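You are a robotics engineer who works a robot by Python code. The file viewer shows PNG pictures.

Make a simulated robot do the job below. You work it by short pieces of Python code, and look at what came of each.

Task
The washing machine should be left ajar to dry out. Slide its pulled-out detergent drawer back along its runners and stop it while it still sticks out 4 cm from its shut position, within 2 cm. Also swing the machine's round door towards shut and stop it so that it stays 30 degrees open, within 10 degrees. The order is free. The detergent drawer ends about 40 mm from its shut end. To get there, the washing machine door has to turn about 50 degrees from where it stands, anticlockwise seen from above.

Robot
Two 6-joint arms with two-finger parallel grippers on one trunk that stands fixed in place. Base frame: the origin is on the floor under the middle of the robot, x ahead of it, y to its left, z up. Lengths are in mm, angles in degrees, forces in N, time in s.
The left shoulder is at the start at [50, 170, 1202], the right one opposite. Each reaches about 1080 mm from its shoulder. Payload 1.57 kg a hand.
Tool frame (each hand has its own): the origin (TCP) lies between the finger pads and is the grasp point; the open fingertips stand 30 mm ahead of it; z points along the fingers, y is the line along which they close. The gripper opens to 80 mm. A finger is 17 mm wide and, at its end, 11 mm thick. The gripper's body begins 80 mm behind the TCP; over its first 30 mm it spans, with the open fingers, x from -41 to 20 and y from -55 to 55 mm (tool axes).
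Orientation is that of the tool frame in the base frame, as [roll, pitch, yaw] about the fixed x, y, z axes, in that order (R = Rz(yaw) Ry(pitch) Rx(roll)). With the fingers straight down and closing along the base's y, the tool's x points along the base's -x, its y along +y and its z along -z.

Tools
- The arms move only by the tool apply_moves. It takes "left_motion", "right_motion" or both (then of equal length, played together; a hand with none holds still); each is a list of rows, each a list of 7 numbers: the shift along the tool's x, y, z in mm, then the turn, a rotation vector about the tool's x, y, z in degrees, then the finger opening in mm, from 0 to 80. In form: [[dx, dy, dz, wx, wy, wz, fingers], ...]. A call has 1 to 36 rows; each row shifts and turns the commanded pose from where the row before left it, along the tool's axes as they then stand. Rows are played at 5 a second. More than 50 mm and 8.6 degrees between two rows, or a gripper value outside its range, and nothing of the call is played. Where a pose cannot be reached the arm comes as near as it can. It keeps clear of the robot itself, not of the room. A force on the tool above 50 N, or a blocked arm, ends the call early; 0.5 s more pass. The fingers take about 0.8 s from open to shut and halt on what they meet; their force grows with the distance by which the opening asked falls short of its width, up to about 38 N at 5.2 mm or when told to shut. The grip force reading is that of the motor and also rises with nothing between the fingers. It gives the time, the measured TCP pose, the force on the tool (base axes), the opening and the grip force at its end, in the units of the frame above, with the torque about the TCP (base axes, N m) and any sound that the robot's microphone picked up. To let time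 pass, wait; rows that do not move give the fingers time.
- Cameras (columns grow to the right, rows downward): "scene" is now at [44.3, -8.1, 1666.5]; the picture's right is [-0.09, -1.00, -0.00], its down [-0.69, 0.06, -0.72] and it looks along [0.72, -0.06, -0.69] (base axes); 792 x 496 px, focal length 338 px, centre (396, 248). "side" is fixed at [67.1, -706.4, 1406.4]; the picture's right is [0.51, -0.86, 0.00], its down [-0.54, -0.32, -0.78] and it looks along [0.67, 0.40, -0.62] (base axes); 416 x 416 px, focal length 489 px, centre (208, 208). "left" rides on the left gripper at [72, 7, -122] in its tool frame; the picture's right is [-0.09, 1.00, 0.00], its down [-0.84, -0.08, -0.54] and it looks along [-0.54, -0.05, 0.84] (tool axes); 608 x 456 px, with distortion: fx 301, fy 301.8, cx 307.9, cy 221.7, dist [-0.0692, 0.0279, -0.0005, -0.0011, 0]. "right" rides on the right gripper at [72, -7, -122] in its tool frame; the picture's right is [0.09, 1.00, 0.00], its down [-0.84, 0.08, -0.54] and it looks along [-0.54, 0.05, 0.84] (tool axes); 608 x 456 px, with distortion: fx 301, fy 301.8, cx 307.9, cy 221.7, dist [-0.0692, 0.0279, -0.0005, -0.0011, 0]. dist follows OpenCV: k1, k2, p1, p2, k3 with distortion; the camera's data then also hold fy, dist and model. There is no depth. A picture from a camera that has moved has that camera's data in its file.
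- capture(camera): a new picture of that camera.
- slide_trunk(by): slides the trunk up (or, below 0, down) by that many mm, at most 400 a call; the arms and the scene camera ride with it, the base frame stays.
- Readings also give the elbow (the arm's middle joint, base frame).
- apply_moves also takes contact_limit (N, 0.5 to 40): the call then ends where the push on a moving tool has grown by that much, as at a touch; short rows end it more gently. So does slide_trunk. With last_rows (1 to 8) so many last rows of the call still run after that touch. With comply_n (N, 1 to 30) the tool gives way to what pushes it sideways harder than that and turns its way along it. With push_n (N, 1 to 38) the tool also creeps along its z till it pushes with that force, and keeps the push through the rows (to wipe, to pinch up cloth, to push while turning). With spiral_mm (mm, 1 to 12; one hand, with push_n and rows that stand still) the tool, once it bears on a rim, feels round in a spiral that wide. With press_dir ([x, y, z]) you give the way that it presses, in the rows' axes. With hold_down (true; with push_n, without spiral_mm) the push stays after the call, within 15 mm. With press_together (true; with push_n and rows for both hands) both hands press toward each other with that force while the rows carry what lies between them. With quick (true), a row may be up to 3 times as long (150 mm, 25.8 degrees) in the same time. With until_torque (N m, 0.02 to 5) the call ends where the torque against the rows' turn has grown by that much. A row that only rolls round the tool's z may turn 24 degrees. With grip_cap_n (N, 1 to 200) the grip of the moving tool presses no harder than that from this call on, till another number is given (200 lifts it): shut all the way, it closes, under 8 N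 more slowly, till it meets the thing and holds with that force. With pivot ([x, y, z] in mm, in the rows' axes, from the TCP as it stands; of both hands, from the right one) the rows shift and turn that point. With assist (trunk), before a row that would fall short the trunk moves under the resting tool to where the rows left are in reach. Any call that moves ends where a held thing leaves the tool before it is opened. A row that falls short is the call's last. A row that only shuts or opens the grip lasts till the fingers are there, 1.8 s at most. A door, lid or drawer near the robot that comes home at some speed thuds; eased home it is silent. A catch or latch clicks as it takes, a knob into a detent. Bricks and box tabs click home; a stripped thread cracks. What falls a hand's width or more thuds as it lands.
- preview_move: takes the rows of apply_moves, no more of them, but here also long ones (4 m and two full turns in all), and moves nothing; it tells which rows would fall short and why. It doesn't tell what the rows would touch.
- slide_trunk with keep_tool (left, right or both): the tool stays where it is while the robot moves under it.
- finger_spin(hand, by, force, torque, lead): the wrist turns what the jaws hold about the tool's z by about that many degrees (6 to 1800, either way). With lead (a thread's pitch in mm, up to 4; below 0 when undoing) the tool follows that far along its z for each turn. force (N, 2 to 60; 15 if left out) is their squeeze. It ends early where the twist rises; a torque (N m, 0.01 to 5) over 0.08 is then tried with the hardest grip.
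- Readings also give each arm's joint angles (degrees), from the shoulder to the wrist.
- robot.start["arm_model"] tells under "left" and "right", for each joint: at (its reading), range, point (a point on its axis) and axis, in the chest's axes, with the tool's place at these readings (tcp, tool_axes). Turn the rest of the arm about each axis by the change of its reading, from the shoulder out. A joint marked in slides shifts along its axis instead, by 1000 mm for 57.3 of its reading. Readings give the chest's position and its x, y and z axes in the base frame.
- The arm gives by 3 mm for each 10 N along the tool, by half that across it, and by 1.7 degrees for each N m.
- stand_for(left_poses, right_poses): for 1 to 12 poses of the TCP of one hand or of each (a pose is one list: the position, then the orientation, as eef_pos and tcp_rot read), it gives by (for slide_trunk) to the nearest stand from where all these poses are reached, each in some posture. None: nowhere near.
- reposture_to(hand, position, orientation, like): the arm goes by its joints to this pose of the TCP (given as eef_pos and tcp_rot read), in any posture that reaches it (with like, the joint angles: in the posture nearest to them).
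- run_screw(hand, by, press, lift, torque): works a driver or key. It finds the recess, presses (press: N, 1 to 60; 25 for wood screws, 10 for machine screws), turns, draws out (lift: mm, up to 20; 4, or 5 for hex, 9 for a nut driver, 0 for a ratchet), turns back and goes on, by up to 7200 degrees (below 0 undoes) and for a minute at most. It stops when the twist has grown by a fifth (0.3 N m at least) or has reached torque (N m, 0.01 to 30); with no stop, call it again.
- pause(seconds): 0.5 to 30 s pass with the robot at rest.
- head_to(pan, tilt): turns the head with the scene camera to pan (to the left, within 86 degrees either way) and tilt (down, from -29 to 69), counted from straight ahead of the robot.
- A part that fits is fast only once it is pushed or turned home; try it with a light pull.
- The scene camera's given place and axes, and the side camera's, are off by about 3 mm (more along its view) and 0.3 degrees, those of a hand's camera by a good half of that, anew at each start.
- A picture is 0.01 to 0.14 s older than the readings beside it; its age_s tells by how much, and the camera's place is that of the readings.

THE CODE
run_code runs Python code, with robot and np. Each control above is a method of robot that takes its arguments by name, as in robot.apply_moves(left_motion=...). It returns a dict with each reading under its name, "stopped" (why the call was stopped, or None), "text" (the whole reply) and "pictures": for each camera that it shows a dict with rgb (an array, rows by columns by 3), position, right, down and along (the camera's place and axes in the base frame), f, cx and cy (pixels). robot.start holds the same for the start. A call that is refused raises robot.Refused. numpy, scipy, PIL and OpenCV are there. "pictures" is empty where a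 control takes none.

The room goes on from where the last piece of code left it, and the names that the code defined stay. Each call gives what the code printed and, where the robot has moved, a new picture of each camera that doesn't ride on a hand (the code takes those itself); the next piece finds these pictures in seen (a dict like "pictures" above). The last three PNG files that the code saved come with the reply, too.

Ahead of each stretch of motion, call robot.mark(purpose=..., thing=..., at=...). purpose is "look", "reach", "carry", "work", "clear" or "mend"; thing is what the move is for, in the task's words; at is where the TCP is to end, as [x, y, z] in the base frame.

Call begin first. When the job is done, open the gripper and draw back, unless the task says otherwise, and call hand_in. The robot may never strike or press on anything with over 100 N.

Request:
begin()

```text
The code runs in /workdir/runs/start0.
t: 0.0
left_eef_pos: [793.6, 169.2, 979.0]
left_tcp_rot: [-179.9, 0.0, -179.9]
left_wrist_force: [0.0, -0.2, 0.2]
left_ft_torque: [-0.02, -0.01, -0.01]
left_gripper_width: 79.9
left_grasp_force: 0.0
left_joint angles: [0.0, 0.0, 11.6, 7.9, 0.0, -89.8, 0.0]
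left_elbow: [692.0, 172.7, 1201.2]
right_eef_pos: [555.9, -465.4, 979.7]
right_tcp_rot: [-179.9, 0.1, -180.0]
right_wrist_force: [0.5, 0.2, 0.0]
right_ft_torque: [0.02, 0.01, -0.02]
right_gripper_width: 79.7
right_grasp_force: 0.0
right_joint angles: [30.2, 0.0, 5.3, 5.3, 0.0, -89.9, -30.2]
right_elbow: [470.6, -416.1, 1203.4]
trunk travel left (down, up): [-707.0, 263.0]
chest position: [2.3, -1.1, 1201.1]
chest axes: [[1.0, 0.0, -0.0015], [0.0, 1.0, 0.0004], [0.0015, -0.0004, 1.0]]
head pan, tilt: [-5.1, 43.9]
at 0 s; pictures: scene, side
```

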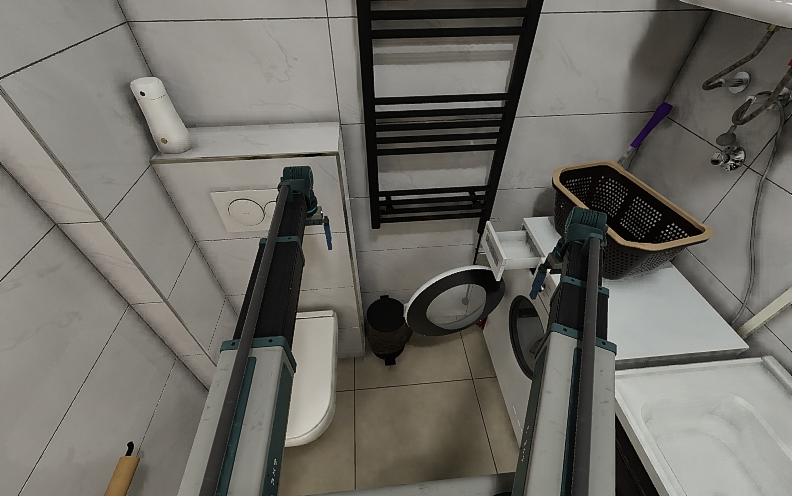

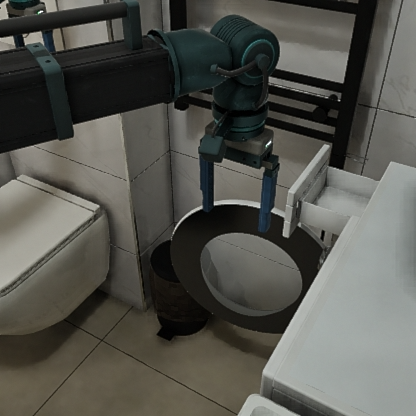

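```python
from PIL import Image
import json
print(robot.start.keys())
print(robot.start["arm_model"])
P={}
for c in ["scene","side","right","left"]:
    r=robot.capture(camera=c)
    P[c]=r["pictures"][c]
    print(c,{k:v for k,v in P[c].items() if k!="rgb"})
def save(p,name,box=None,s=2):
    im=Image.fromarray(p["rgb"])
    if box: im=im.crop(box)
    im=im.resize((int(im.width*s),int(im.height*s)),Image.LANCZOS)
    im.save(name)
save(P["scene"],"a.png",(380,180,640,400),5)
save(P["side"],"b.png",None,3)
save(P["right"],"c.png",None,2)
```

```text
dict_keys(['stopped', 'text', 't', 'left_eef_pos', 'left_tcp_rot', 'left_wrist_force', 'left_ft_torque', 'left_gripper_width', 'left_grasp_force', 'left_joint angles', 'left_elbow', 'right_eef_pos', 'right_tcp_rot', 'right_wrist_force', 'right_ft_torque', 'right_gripper_width', 'right_grasp_force', 'right_joint angles', 'right_elbow', 'trunk travel left (down, up)', 'chest position', 'chest axes', 'head pan, tilt', 'pictures', 'arm_model'])
{'left': {'at': [0.0, 0.0, 11.63, 7.93, -0.02, -89.8, 0.0], 'range': [[-107.0, 107.0], [0.0, 0.0], [0.0, 14.0], [0.0, 14.0], [-164.0, 164.0], [-115.0, 115.0], [-172.0, 172.0]], 'point': [[48.4, 170.5, -109.3], [48.2, 170.5, 0.7], [531.1, 170.5, 1.4], [689.6, 170.5, 1.7], [689.6, 170.5, 1.7], [789.6, 170.5, 1.8], [789.9, 170.5, -63.2]], 'axis': [[-0.0015, 0.0004, 1.0], [0.0, 0.0, 0.0], [1.0, 0.0, 0.0015], [1.0, 0.0, 0.0015], [-1.0, 0.0, -0.0015], [0.0, -1.0, 0.0002], [-0.005, 0.0002, 1.0]], 'slides': [False, False, True, True, False, False, False], 'tcp': [790.7, 170.5, -218.2], 'tool_axes': [[-1.0, 0.0001, -0.005], [0.0001, 1.0, -0.0002], [0.005, -0.0002, -1.0]]}, 'right': {'at': [30.21, 0.01, 5.26, 5.25, -0.04, -89.89, -30.18], 'range': [[-107.0, 107.0], [0.0, 0.0], [0.0, 14.0], [0.0, 14.0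], [-164.0, 164.0], [-115.0, 115.0], [-172.0, 172.0]], 'point': [[48.4, -169.5, -109.1], [48.2, -169.5, 0.9], [369.5, -356.5, 1.4], [466.0, -412.7, 1.6], [466.0, -412.7, 1.6], [552.4, -463.0, 1.7], [552.6, -463.2, -63.3]], 'axis': [[0.0015, -0.0004, -1.0], [0.0, 0.0, 0.0], [0.8642, -0.5032, 0.0015], [0.8642, -0.5032, 0.0015], [0.8642, -0.5032, 0.0015], [-0.5032, -0.8642, 0.0003], [0.0028, -0.002, -1.0]], 'slides': [False, False, True, True, False, False, False], 'tcp': [553.1, -463.5, -218.3], 'tool_axes': [[-1.0, 0.0005, -0.0028], [0.0005, 1.0, -0.002], [0.0028, -0.002, -1.0]]}}
scene {'position': array([  44.3,   -8.1, 1666.5]), 'right': array([-8.97e-02, -9.96e-01, -3.00e-04]), 'down': array([-0.6917,  0.0625, -0.7195]), 'along': array([ 0.7166, -0.0644, -0.6945]), 'f': 337.5, 'cx': 396.0, 'cy': 248.0, 'age_s': 0.104}
side {'position': array([  67.1, -706.4, 1406.4]), 'right': array([ 0.5086, -0.861 ,  0.    ]), 'down': array([-0.5366, -0.317 , -0.782 ]), 'along': array([ 0.6733,  0.3977, -0.6233]), 'f': 489.4, 'cx': 208.0, 'cy': 208.0, 'age_s': 0.112}
right {'position': array([ 484.7, -469.7, 1100.6]), 'right': array([-0.0901,  0.9959, -0.0018]), 'down': array([0.8376, 0.0767, 0.5408]), 'along': array([ 0.5388,  0.0472, -0.8411]), 'f': 301.0, 'cx': 307.9, 'cy': 221.7, 'fy': 301.8, 'dist': array([-0.0692,  0.0279, -0.0005, -0.0011,  0.    ]), 'model': 'radial', 'age_s': 0.09}
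left {'position': array([ 721.8,  174.2, 1101.6]), 'right': array([ 9.190e-02,  9.957e-01, -2.000e-04]), 'down': array([ 0.8359, -0.0771,  0.5435]), 'along': array([ 0.5412, -0.0502, -0.8394]), 'f': 301.0, 'cx': 307.9, 'cy': 221.7, 'fy': 301.8, 'dist': array([-0.0692,  0.0279, -0.0005, -0.0011,  0.    ]), 'model': 'radial', 'age_s': 0.109}
at 0 s; pictures: a.png, b.png, c.png
```

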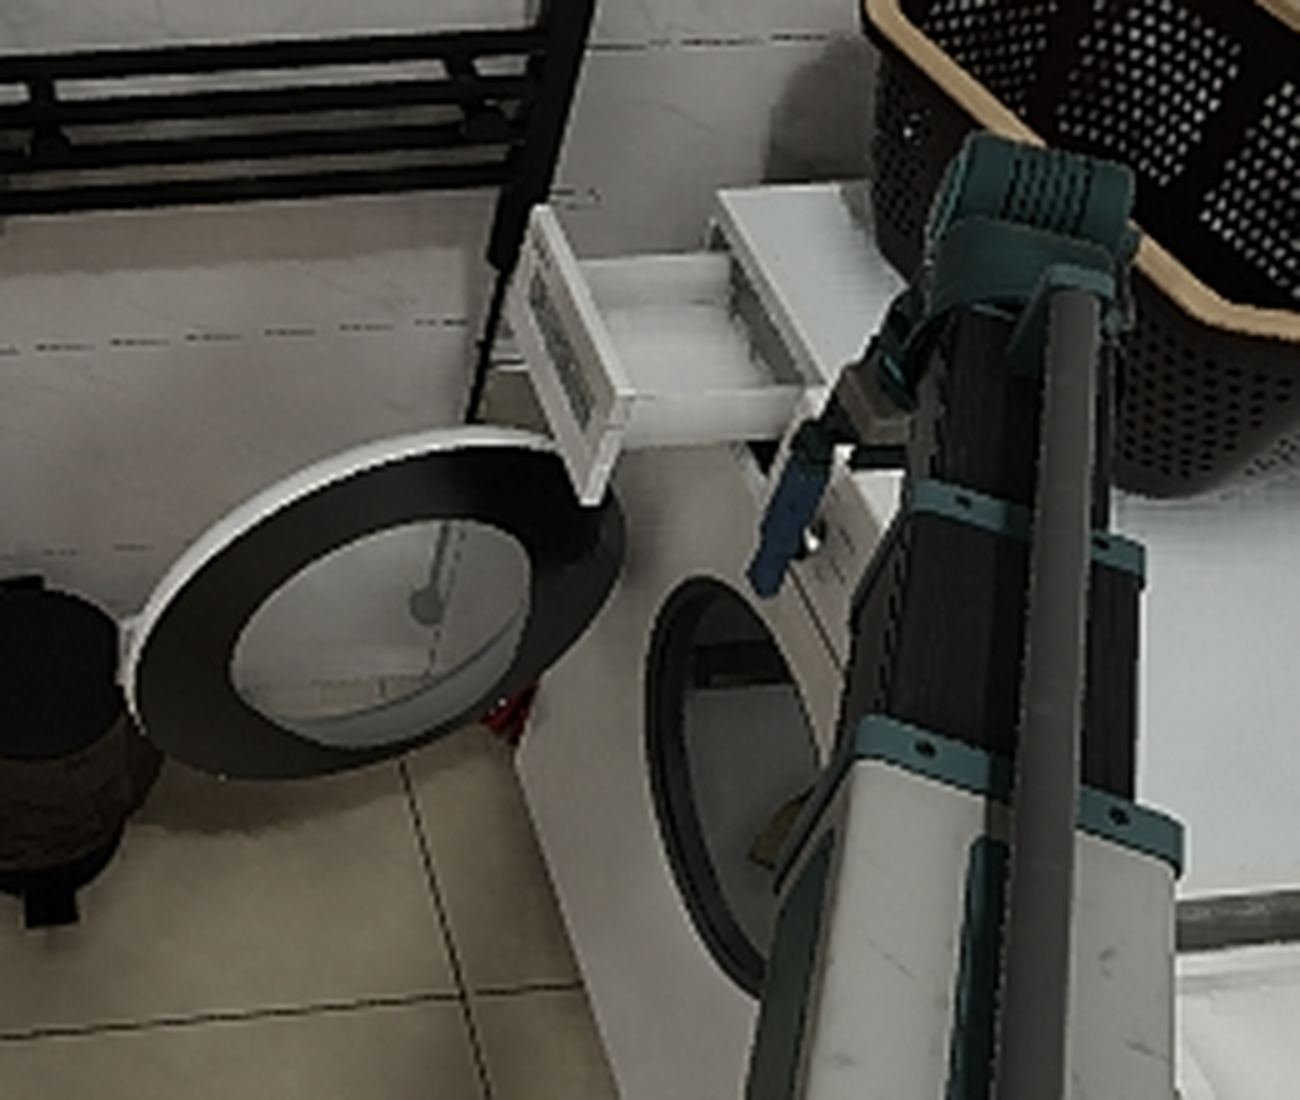

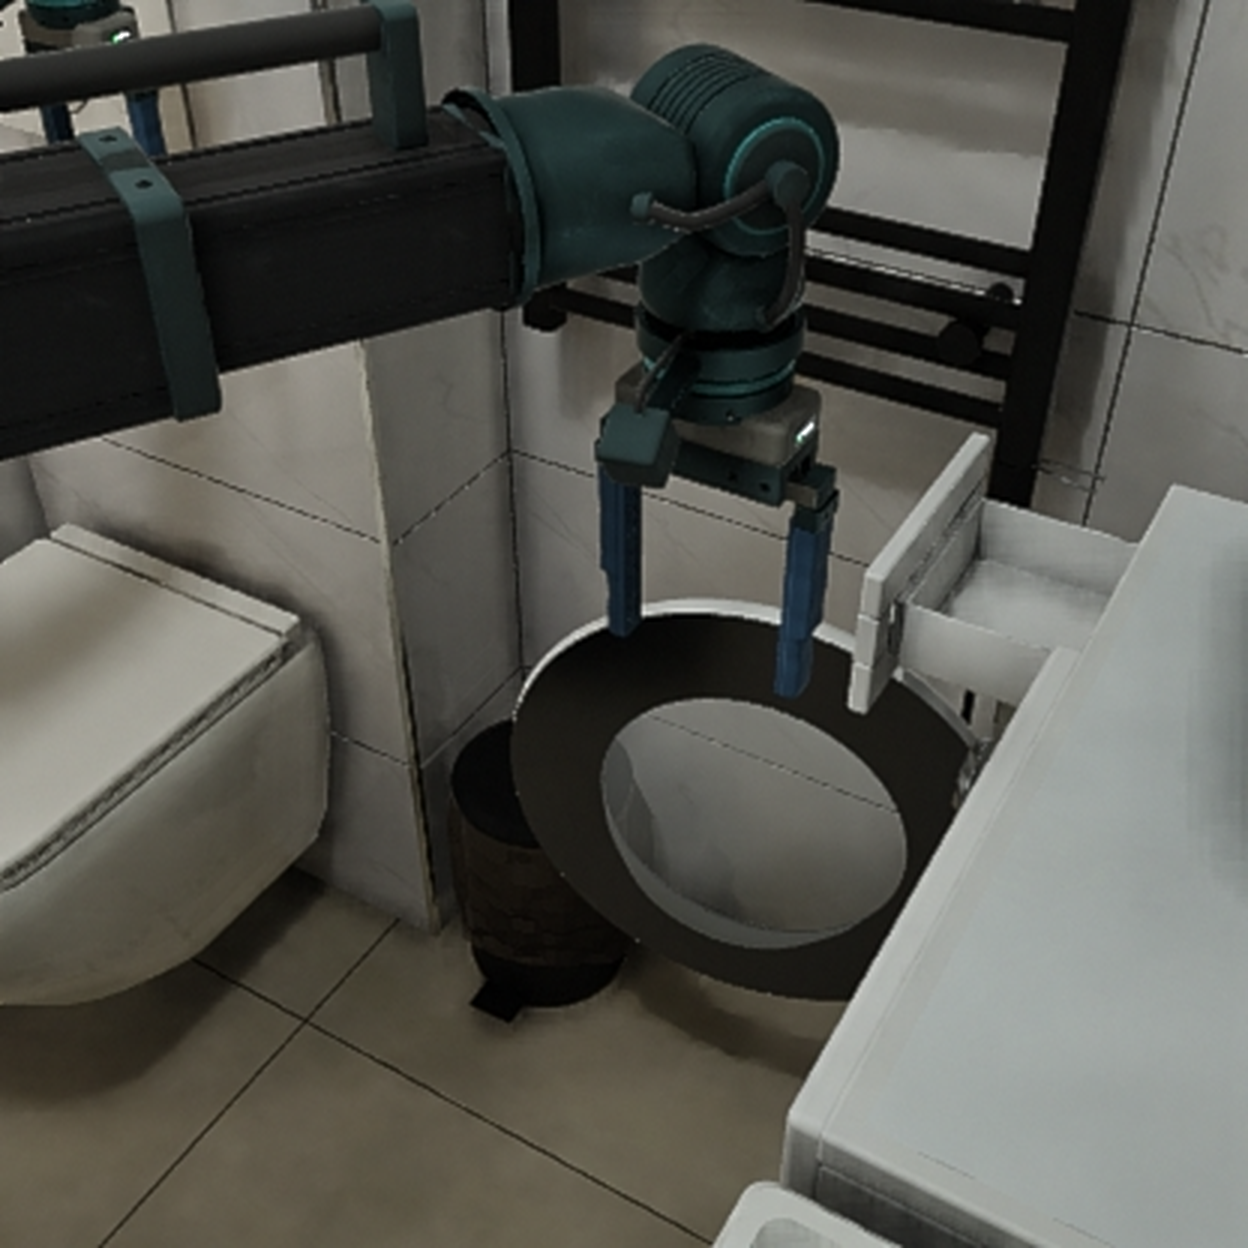

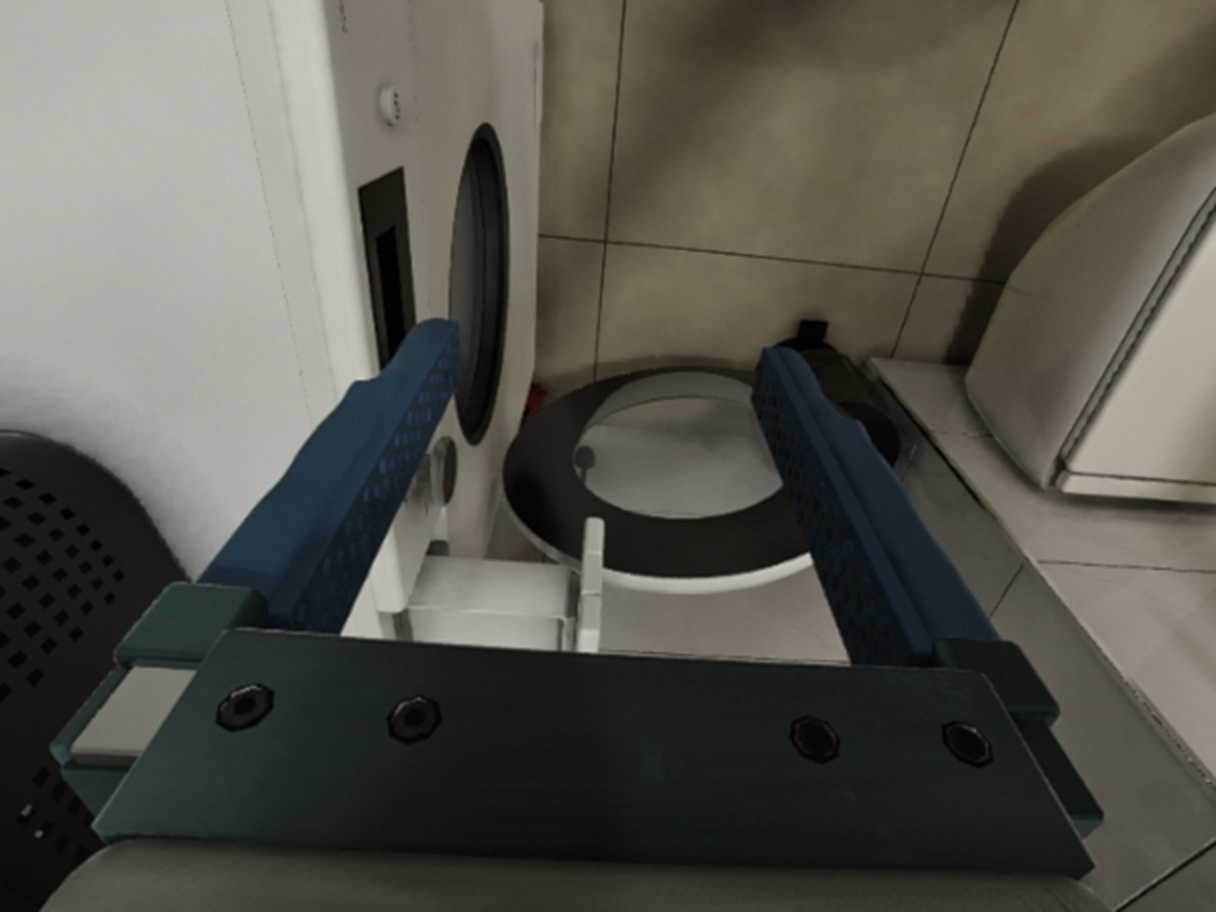

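```python
import cv2
from PIL import ImageDraw
def grid(p,name,box,s,step=10):
    im=Image.fromarray(p["rgb"]).crop(box)
    im=im.resize((int(im.width*s),int(im.height*s)),Image.BICUBIC)
    d=ImageDraw.Draw(im)
    for x in range((box[0]//step+1)*step,box[2],step):
        X=(x-box[0]+.5)*s; d.line([(X,0),(X,8)],fill=(255,0,0)); d.text((X+2,8),str(x),fill=(255,0,0))
    for y in range((box[1]//step+1)*step,box[3],step):
        Y=(y-box[1]+.5)*s; d.line([(0,Y),(8,Y)],fill=(255,0,0)); d.text((10,Y-5),str(y),fill=(255,0,0))
    im.save(name)
grid(P["scene"],"a.png",(465,205,565,305),12)
grid(P["side"],"b.png",(270,130,416,260),9)
save(P["left"],"c.png",None,2)
```

```text
at 0 s; pictures: a.png, b.png, c.png
```

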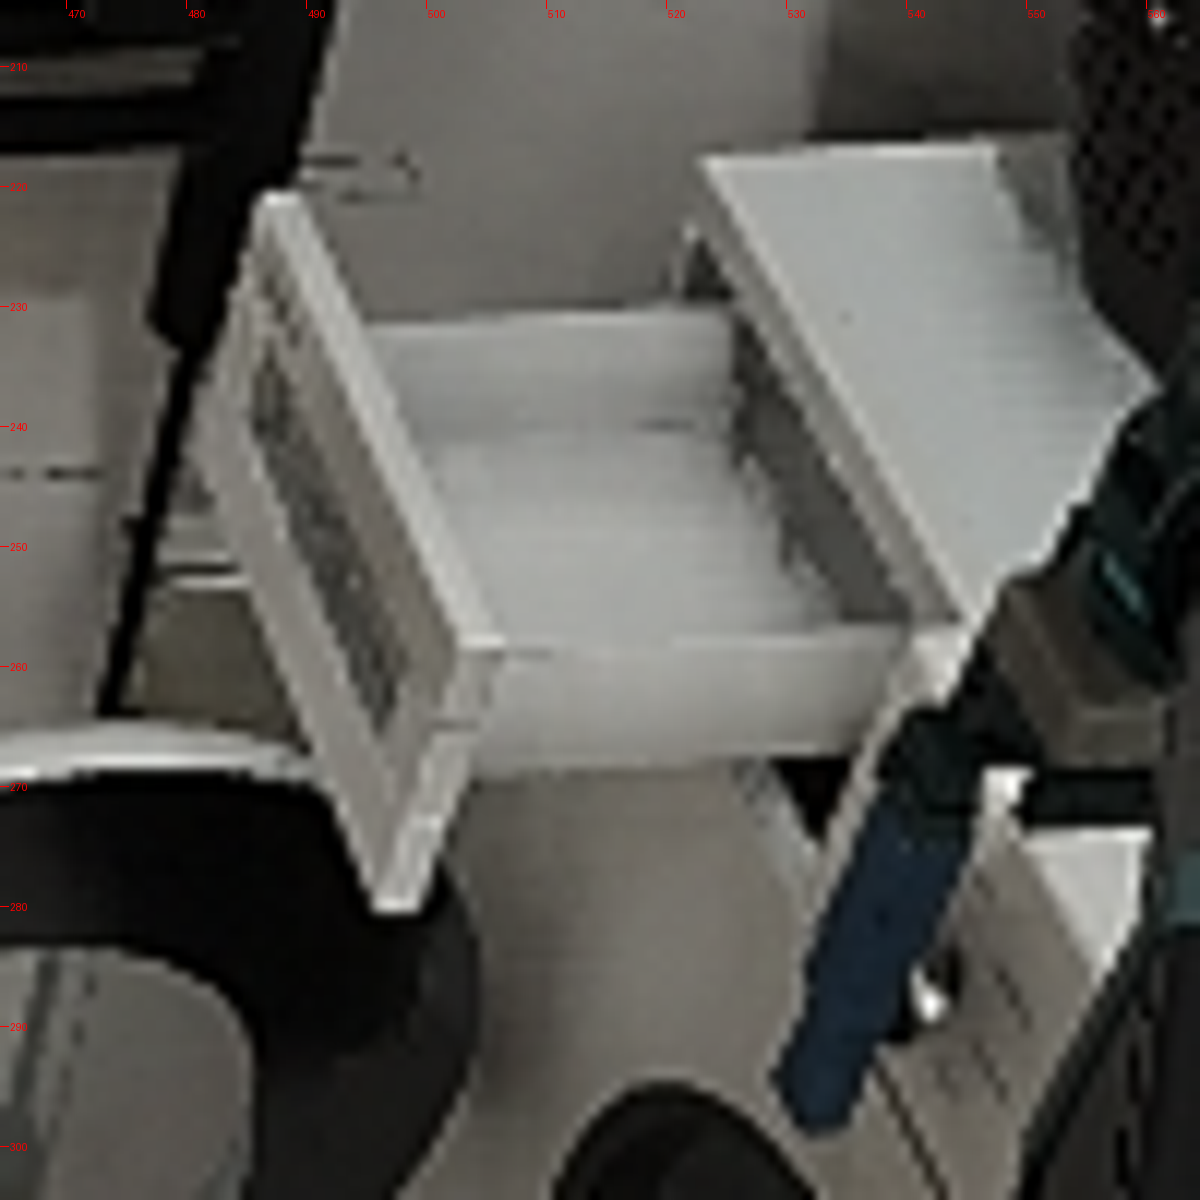

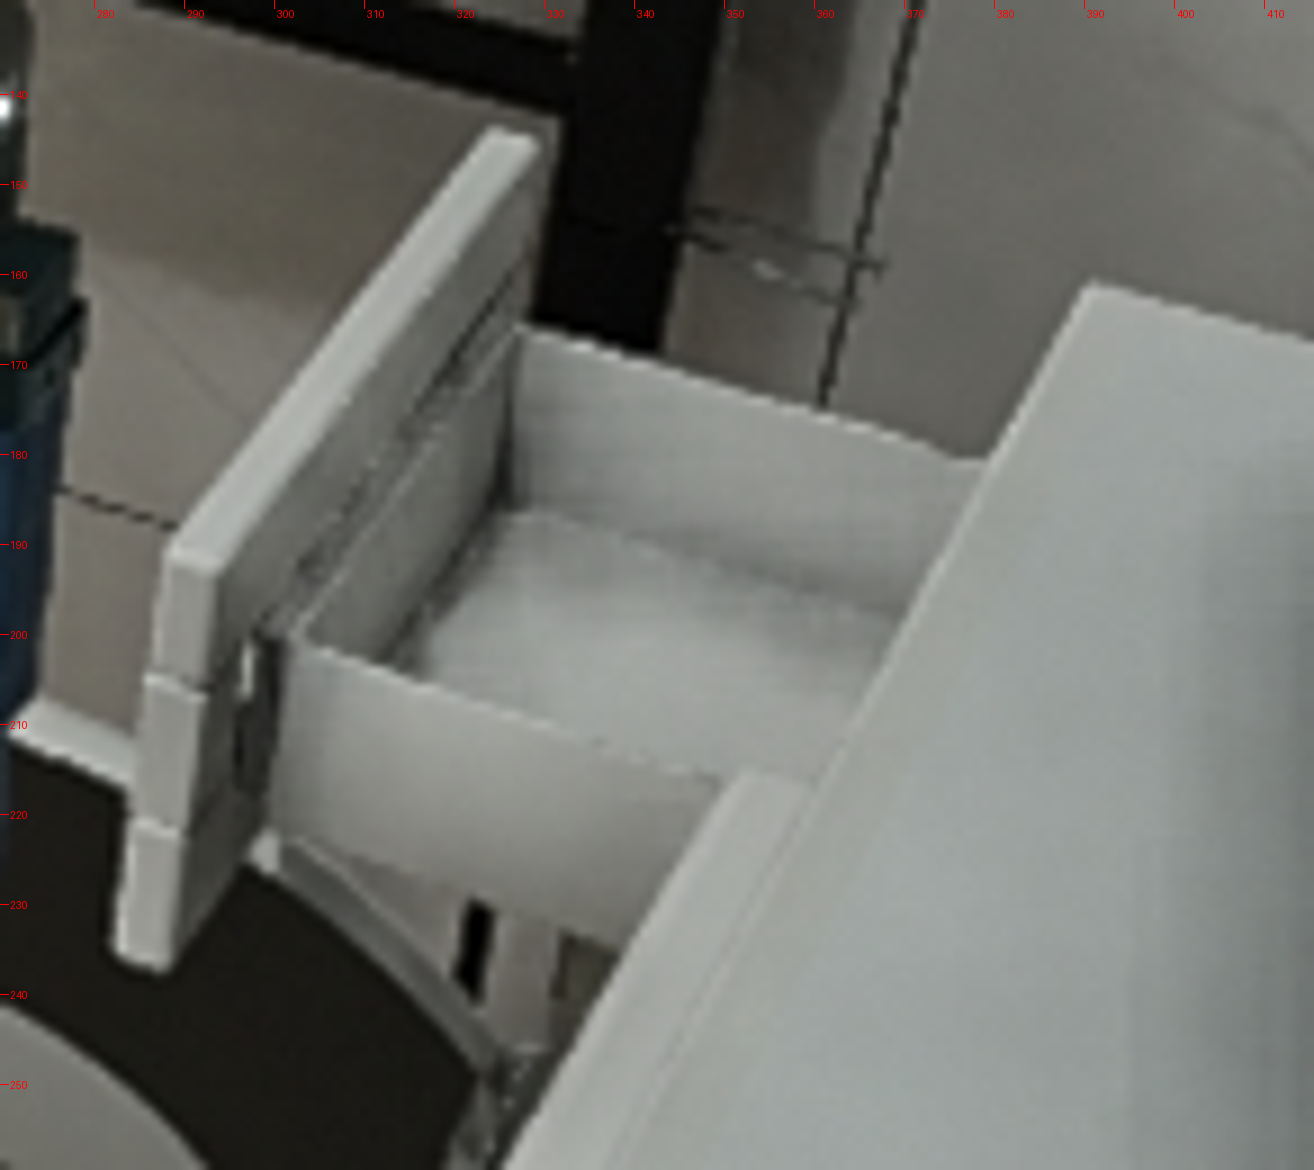

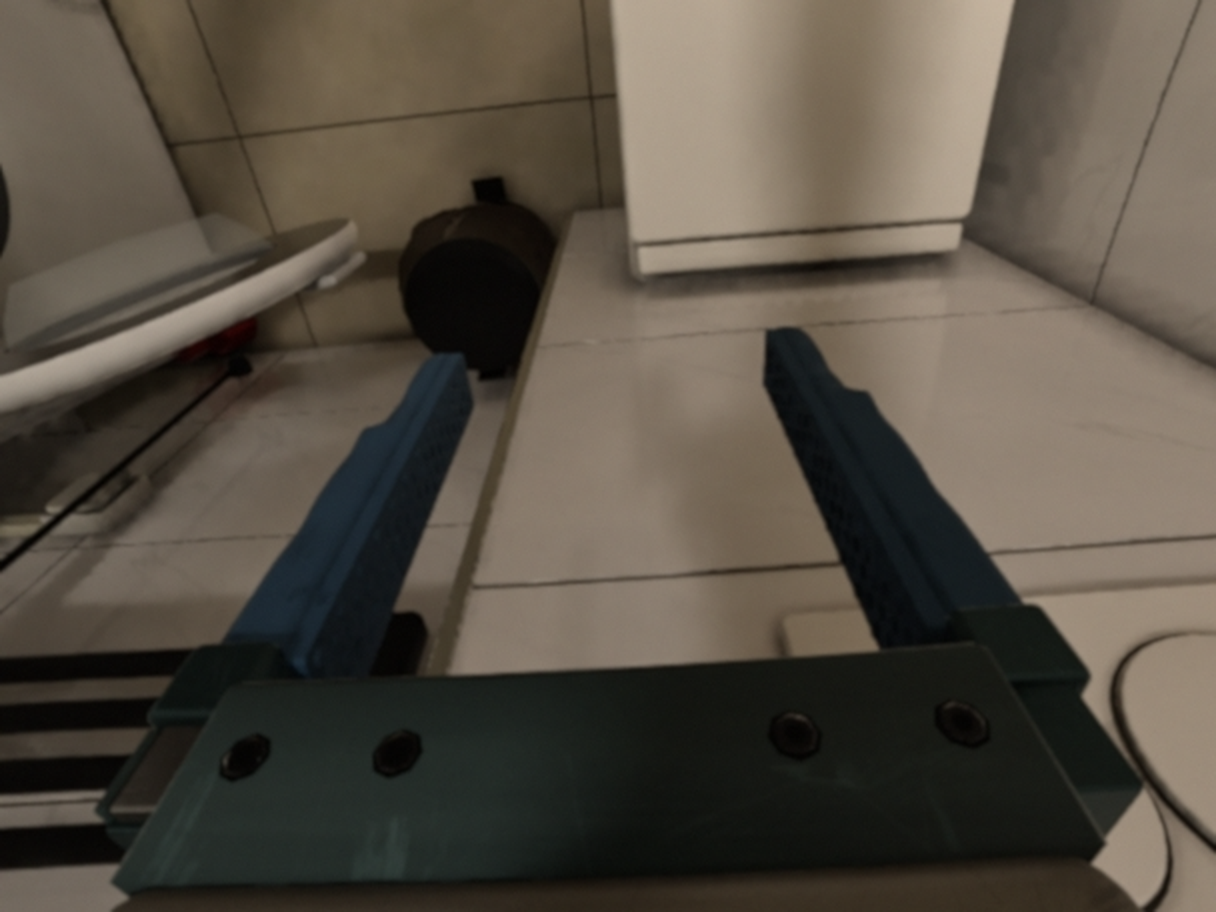

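```python
def ray(p,u,v):
    if "dist" in p:
        K=np.array([[p["f"],0,p["cx"]],[0,p["fy"],p["cy"]],[0,0,1]])
        x,y=cv2.undistortPoints(np.array([[[u-.5,v-.5]]],float),K,np.array(p["dist"]))[0,0]
    else:
        x=(u-p["cx"])/p["f"]; y=(v-p["cy"])/p["f"]
    d=p["along"]+x*p["right"]+y*p["down"]
    return np.array(p["position"],float),d/np.linalg.norm(d)
def proj(p,X):
    X=np.atleast_2d(X)-p["position"]
    c=np.stack([X@p["right"],X@p["down"],X@p["along"]],1)
    if "dist" in p:
        K=np.array([[p["f"],0,p["cx"]],[0,p["fy"],p["cy"]],[0,0,1]])
        return cv2.projectPoints(c,np.zeros(3),np.zeros(3),K,np.array(p["dist"]))[0][:,0]+.5
    return np.stack([p["cx"]+p["f"]*c[:,0]/c[:,2],p["cy"]+p["f"]*c[:,1]/c[:,2]],1)
def tri(*obs):
    A=np.zeros((3,3));b=np.zeros(3);R=[]
    for p,u,v in obs:
        o,d=ray(p,u,v);M=np.eye(3)-np.outer(d,d);A+=M;b+=M@o;R.append((o,M))
    X=np.linalg.solve(A,b)
    return X.round(1),[round(float(np.linalg.norm(M@(X-o))),1) for o,M in R]
def onz(p,u,v,z):
    o,d=ray(p,u,v);return (o+d*(z-o[2])/d[2]).round(1)
S,D,Rr,L=P["scene"],P["side"],P["right"],P["left"]
print("near top",tri((S,505,258.75),(D,291.4,192.2)))
print("far top",tri((S,488.3,221.25),(D,327.2,145)))
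print("near bottom",tri((S,498.3,281),(D,285.8,237.2)), tri((S,498.3,281),(D,285.8,237.2),(Rr,297.5,259.5)))
print("mach far corner",tri((S,523.2,218.1),(D,391.1,161.3)))
print("panel corner",tri((S,541,257.5),(D,352.4,215.3)))
print("near mach corner",onz(D,790/3,1115/3,845))
grid(S,"a.png",(395,250,555,390),8)
grid(D,"b.png",(160,190,340,345),7)
grid(Rr,"c.png",(170,130,470,340),4.5)
```

```text
near top (array([ 818. , -454.7,  830.4]), [1.4, 1.4])
far top (array([1020.8, -454.9,  832. ]), [0.8, 0.8])
near bottom (array([ 817. , -456. ,  713.1]), [1.8, 1.8]) (array([ 814.8, -457.2,  712. ]), [4.2, 1.4, 5.0])
mach far corner (array([1026.3, -595.8,  832.4]), [1.2, 1.2])
panel corner (array([ 811.9, -580.4,  829.6]), [2.6, 2.6])
near mach corner [ 416.9 -583.1  845. ]
at 0 s; pictures: a.png, b.png, c.png
```

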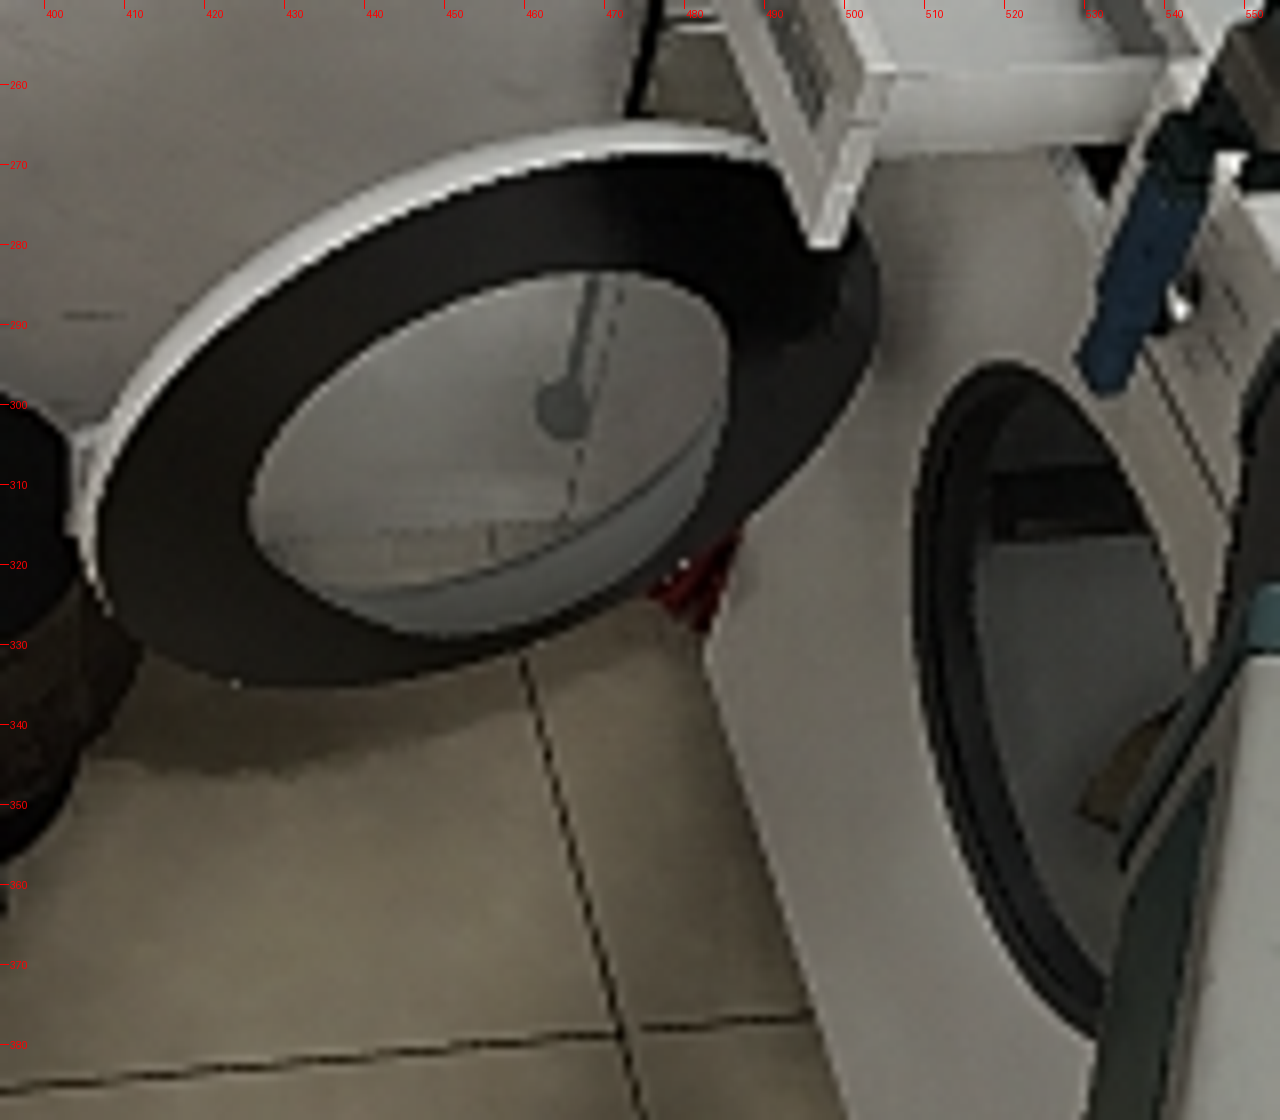

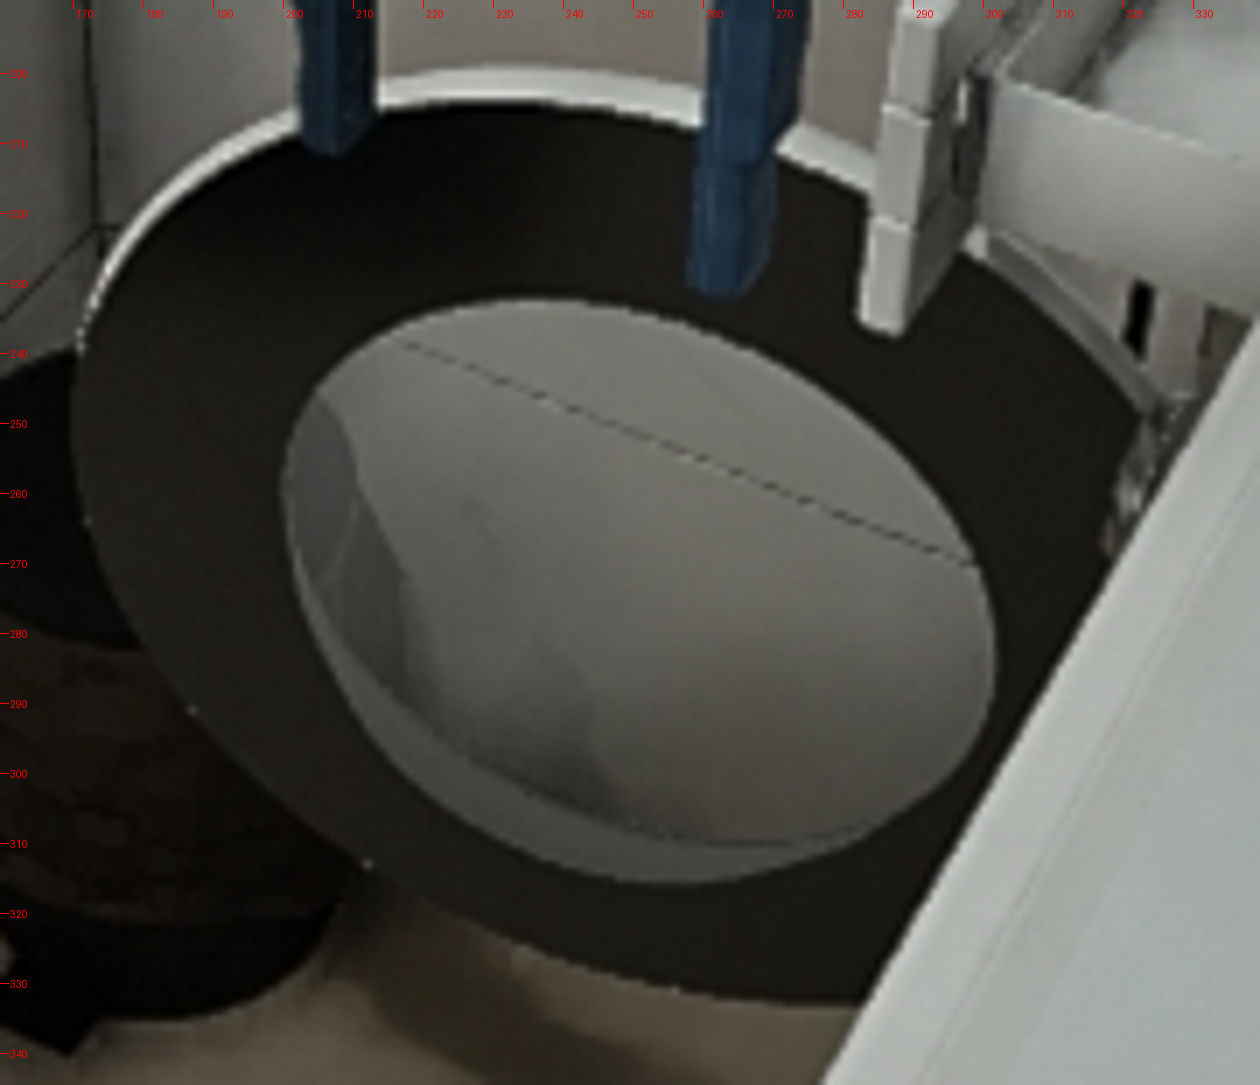

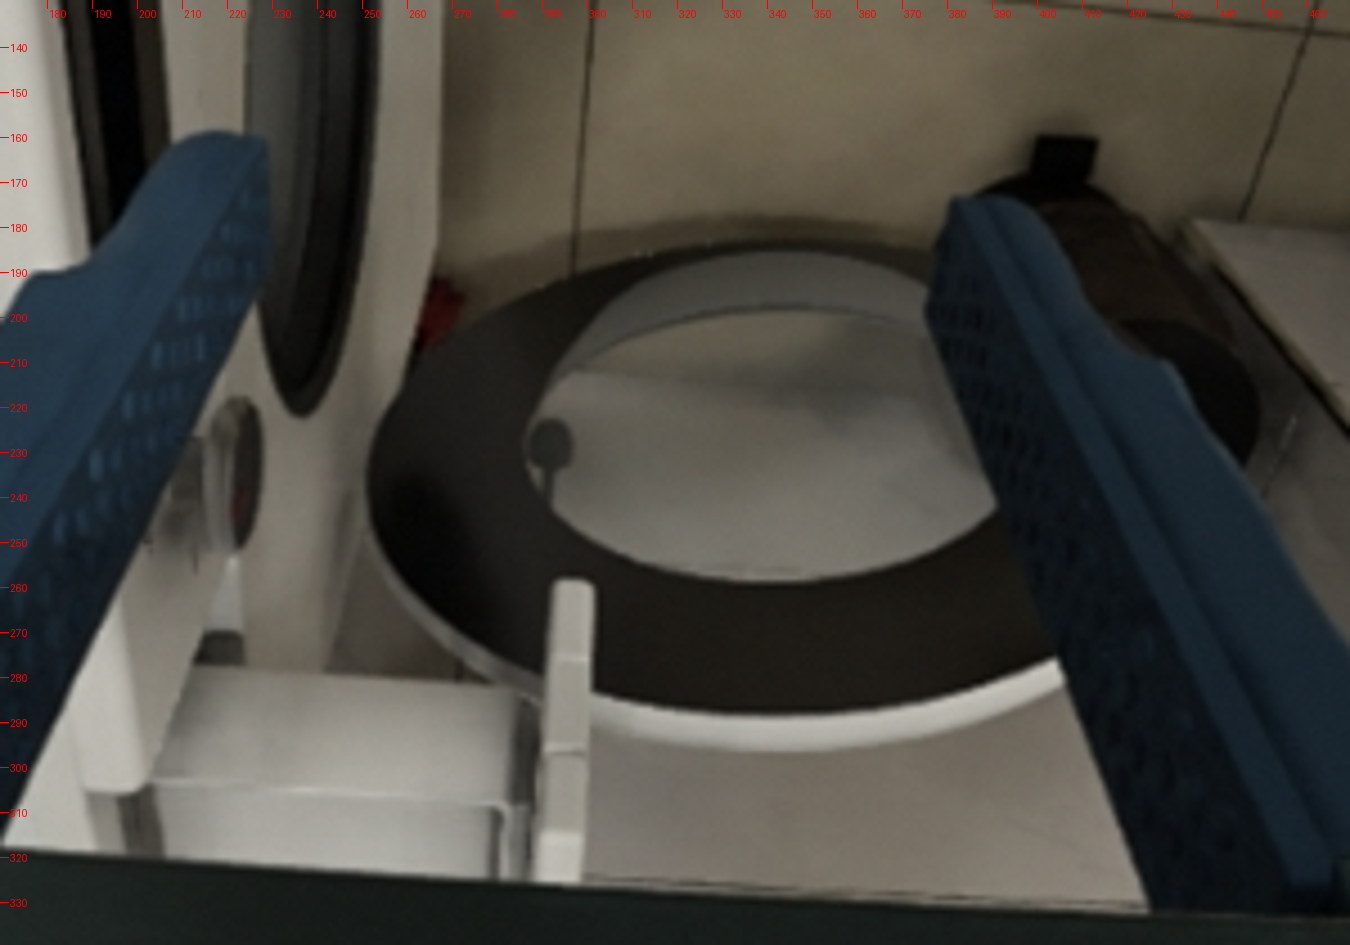

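```python
from scipy.optimize import least_squares
def cv(pts,box,s): return np.array(pts,float)/s+np.array(box[:2])
oS=cv([(97,530),(120,440),(200,342),(300,272),(400,218),(500,178),(600,156),(700,153),(770,168),(878,280),(865,370),(800,462),(640,598),(540,648),(440,678),(330,688),(236,682),(150,650),(110,600)],(395,250),8)
oD=cv([(80,340),(120,258),(200,185),(290,135),(400,107),(500,100),(600,108),(690,127),(800,163),(1000,272),(1100,362),(860,1003),(760,1000),(676,988),(520,947),(368,863),(193,710),(88,522),(70,420)],(160,190),7)
oR=cv([(368,490),(400,575),(480,650),(620,697),(780,714),(900,703),(1040,665),(400,390),(480,318),(600,265),(700,245),(790,238),(900,245)],(170,130),4.5)
def circ(q,n=1440):
    cx,cy,cz,a,r=q;a=np.radians(a);t=np.linspace(0,2*np.pi,n)
    u=np.array([-np.cos(a),np.sin(a),0])
    return np.array([cx,cy,cz])+r*(np.outer(np.cos(t),u)+np.outer(np.sin(t),[0,0,1]))
def dcurve(C,o):
    A=C[:-1];B=C[1:];AB=B-A
    out=[]
    for x in o:
        t=np.clip(((x-A)*AB).sum(1)/(AB**2).sum(1),0,1);E=x-(A+t[:,None]*AB);d=np.linalg.norm(E,axis=1);i=d.argmin()
        out.append(d[i]*np.sign(AB[i,0]*E[i,1]-AB[i,1]*E[i,0]))
    return np.array(out)
def fitc(obs,q0):
    f=lambda q:np.concatenate([dcurve(proj(p,circ(q)),o) for p,o in obs])
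    r=least_squares(f,q0);return r.x,np.sqrt((r.fun**2).mean())
q,e=fitc([(S,oS),(D,oD),(Rr,oR)],[930,-340,450,80,230]);print(q,e)
print(fitc([(S,oS),(D,oD)],q))
a=np.radians(q[3]);u=np.array([-np.cos(a),np.sin(a),0]);print("hinge side",q[:3]-q[4]*u,"free",q[:3]+q[4]*u)
# porthole
pS=cv([(1005,360),(950,388),(920,460),(912,560),(920,680),(950,820),(1000,940),(1060,1015),(1060,385),(1120,470),(1170,580)],(395,250),8)
pR=np.array([(486,123),(500,150),(508,220),(508,300),(500,380),(474,444),(458,410),(449,290),(455,210),(468,150)])/2
print("porthole",fitc([(S,pS),(Rr,pR)],[730,-585,450,0,160]))
def overlay(p,name,curves,box=None,s=2):
    box=box or (0,0,p["rgb"].shape[1],p["rgb"].shape[0])
    im=Image.fromarray(p["rgb"]).crop(box);im=im.resize((int(im.width*s),int(im.height*s)),Image.BICUBIC);d=ImageDraw.Draw(im)
    for C,col in curves:
        uv=(proj(p,np.array(C,float))-box[:2])*s
        d.line([tuple(x) for x in uv],fill=col,width=1)
    im.save(name)
overlay(L,"a.png",[(circ(q),"red")],(0,60,260,260),5)
grid(S,"b.png",(130,60,430,460),3,20)
```

```text
[ 884.38749581 -348.34328925  476.6048559    80.41131216  224.35320511] 1.3711485703702426
(array([ 891.7631188 , -345.85232254,  472.65664462,   79.74715107,
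        225.31864332]), np.float64(0.4652230707840246))
hinge side [ 921.75892316 -569.56204312  476.6048559 ] free [ 847.01606846 -127.12453538  476.6048559 ]
porthole (array([ 711.29230232, -590.27133525,  471.13181922,   -0.99442644,
        166.7976939 ]), np.float64(1.0082903580103302))
at 0 s; pictures: a.png, b.png
```

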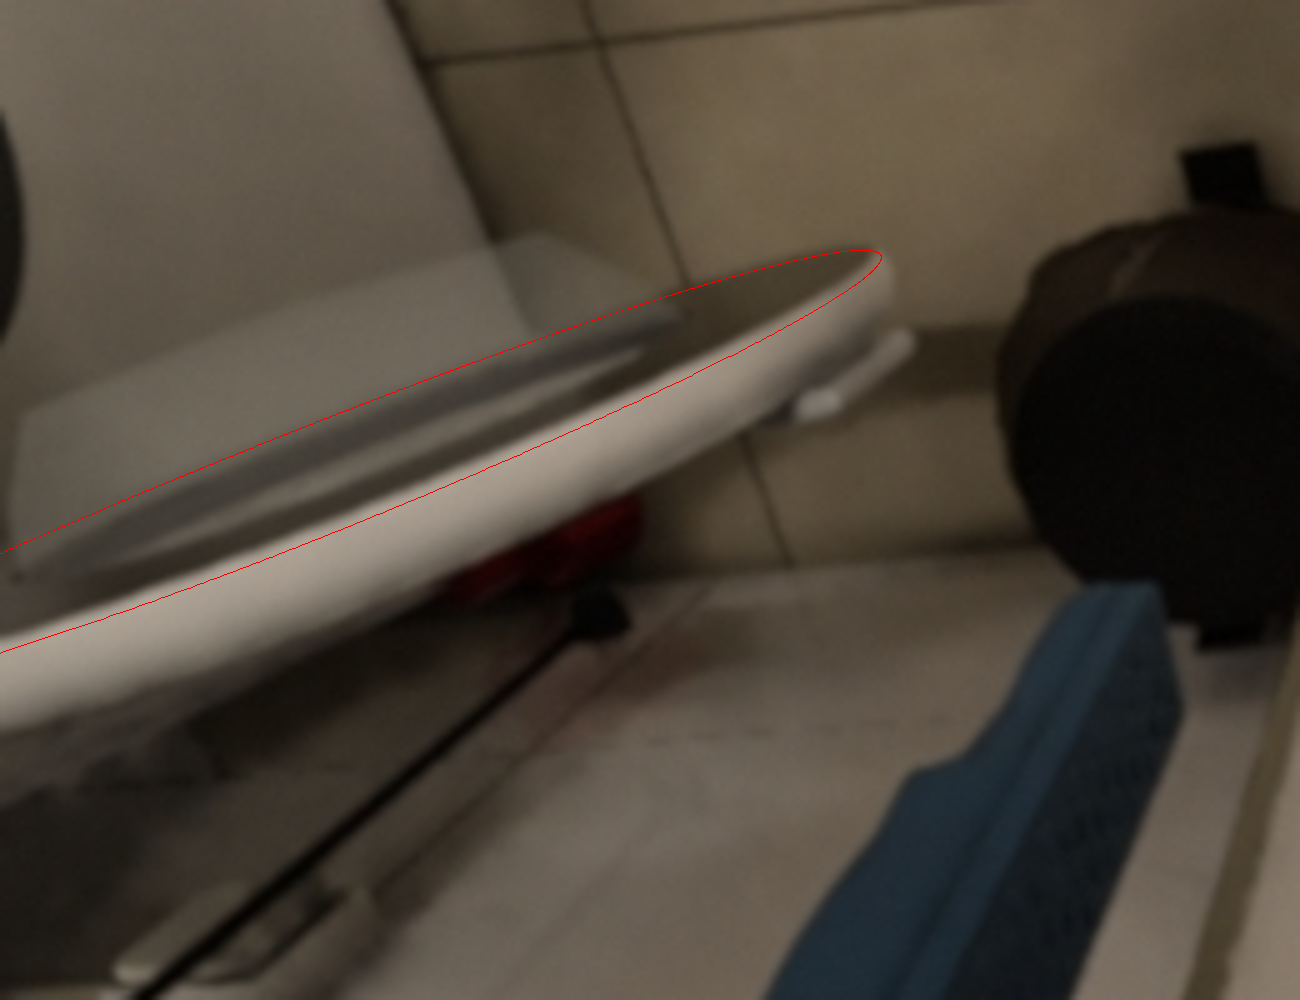

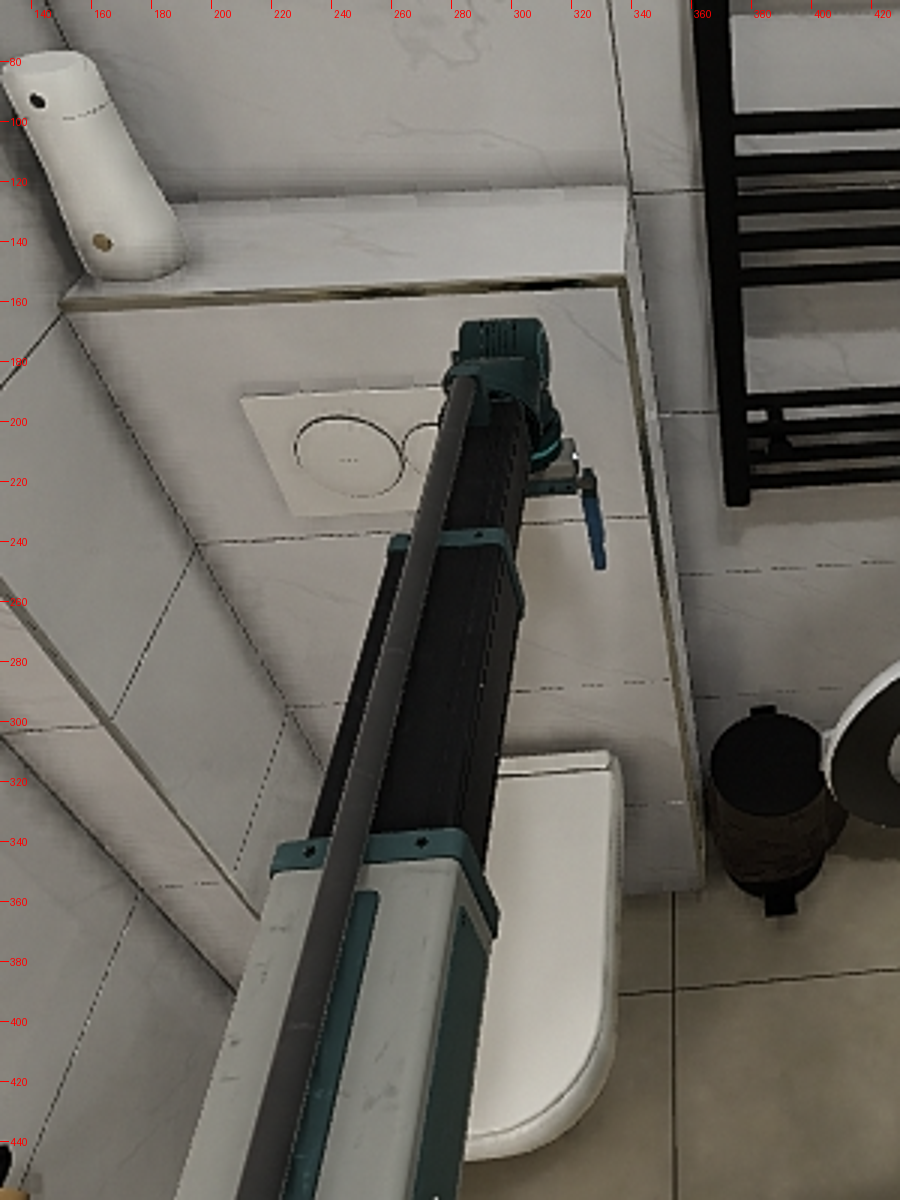

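```python
print("toilet wall foot",onz(S,364,357,0), onz(L,574/2,211/2,0))
print("toilet back corner",tri((S,333,310),(L,641/2,274/2)))
print("back wall foot",onz(L,150,174,0))
print("basket base",onz(S,560,236,832),onz(S,612,279,832),onz(Rr,10,216,832),onz(Rr,60,243,832),onz(Rr,95,288,832))
for z in (1000,1050,1100):
    print(z,[onz(S,u,v,z) for u,v in [(553,178),(562,167),(610,162),(712,231),(704,240),(645,250),(620,243)]])
grid(S,"a.png",(510,140,792,400),4.5,20)
grid(Rr,"b.png",(0,150,240,456),4,20)
r=robot.preview_move(right_motion=[[0,0,150,0,0,0,80]]);print(r["text"])
r=robot.preview_move(right_motion=[[-290,50,0,0,0,0,80]]);print(r["text"])
r=robot.stand_for(right_poses=[[850,-420,800,180,0,180],[850,-525,800,180,0,180]]);print(r["text"])
```

```text
toilet wall foot [946.4  82.2   0. ] [940.   78.4   0. ]
toilet back corner (array([913.7, 182.1, 481.4]), [0.5, 0.5])
back wall foot [1144.9 -503.6    0. ]
basket base [ 914.4 -694.9  832. ] [ 697.7 -771.7  832. ] [ 678.7 -779.6  832. ] [ 711.4 -737.1  832. ] [ 781.3 -717.5  832. ]
1000 [array([1044.3, -668.8, 1000. ]), array([1115., -735., 1000.]), array([1133.9, -936. , 1000. ]), array([  719.8, -1020.3,  1000. ]), array([ 684.7, -966.8, 1000. ]), array([ 660.6, -769.8, 1000. ]), array([ 694.5, -715.8, 1000. ])]
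1050 [array([ 969.3, -619.3, 1050. ]), array([1034.6, -680.5, 1050. ]), array([1052.2, -866.3, 1050. ]), array([ 669.1, -944.4, 1050. ]), array([ 636.6, -894.9, 1050. ]), array([ 614.4, -712.7, 1050. ]), array([ 645.7, -662.8, 1050. ])]
1100 [array([ 894.3, -569.7, 1100. ]), array([ 954.3, -626. , 1100. ]), array([ 970.4, -796.7, 1100. ]), array([ 618.5, -868.4, 1100. ]), array([ 588.6, -822.9, 1100. ]), array([ 568.1, -655.5, 1100. ]), array([ 596.9, -609.7, 1100. ])]
right hand would fall short: row 1 (row 1: the arm can't take that pose from this posture; short by 149.0 mm and 0.0 degrees; the last pose is in reach with the trunk moved by -150.0 mm; with assist the robot looks for a place from which the rows are in reach)
every row is in reach
by: None
at 0 s; pictures: scene, side, a.png, b.png
```

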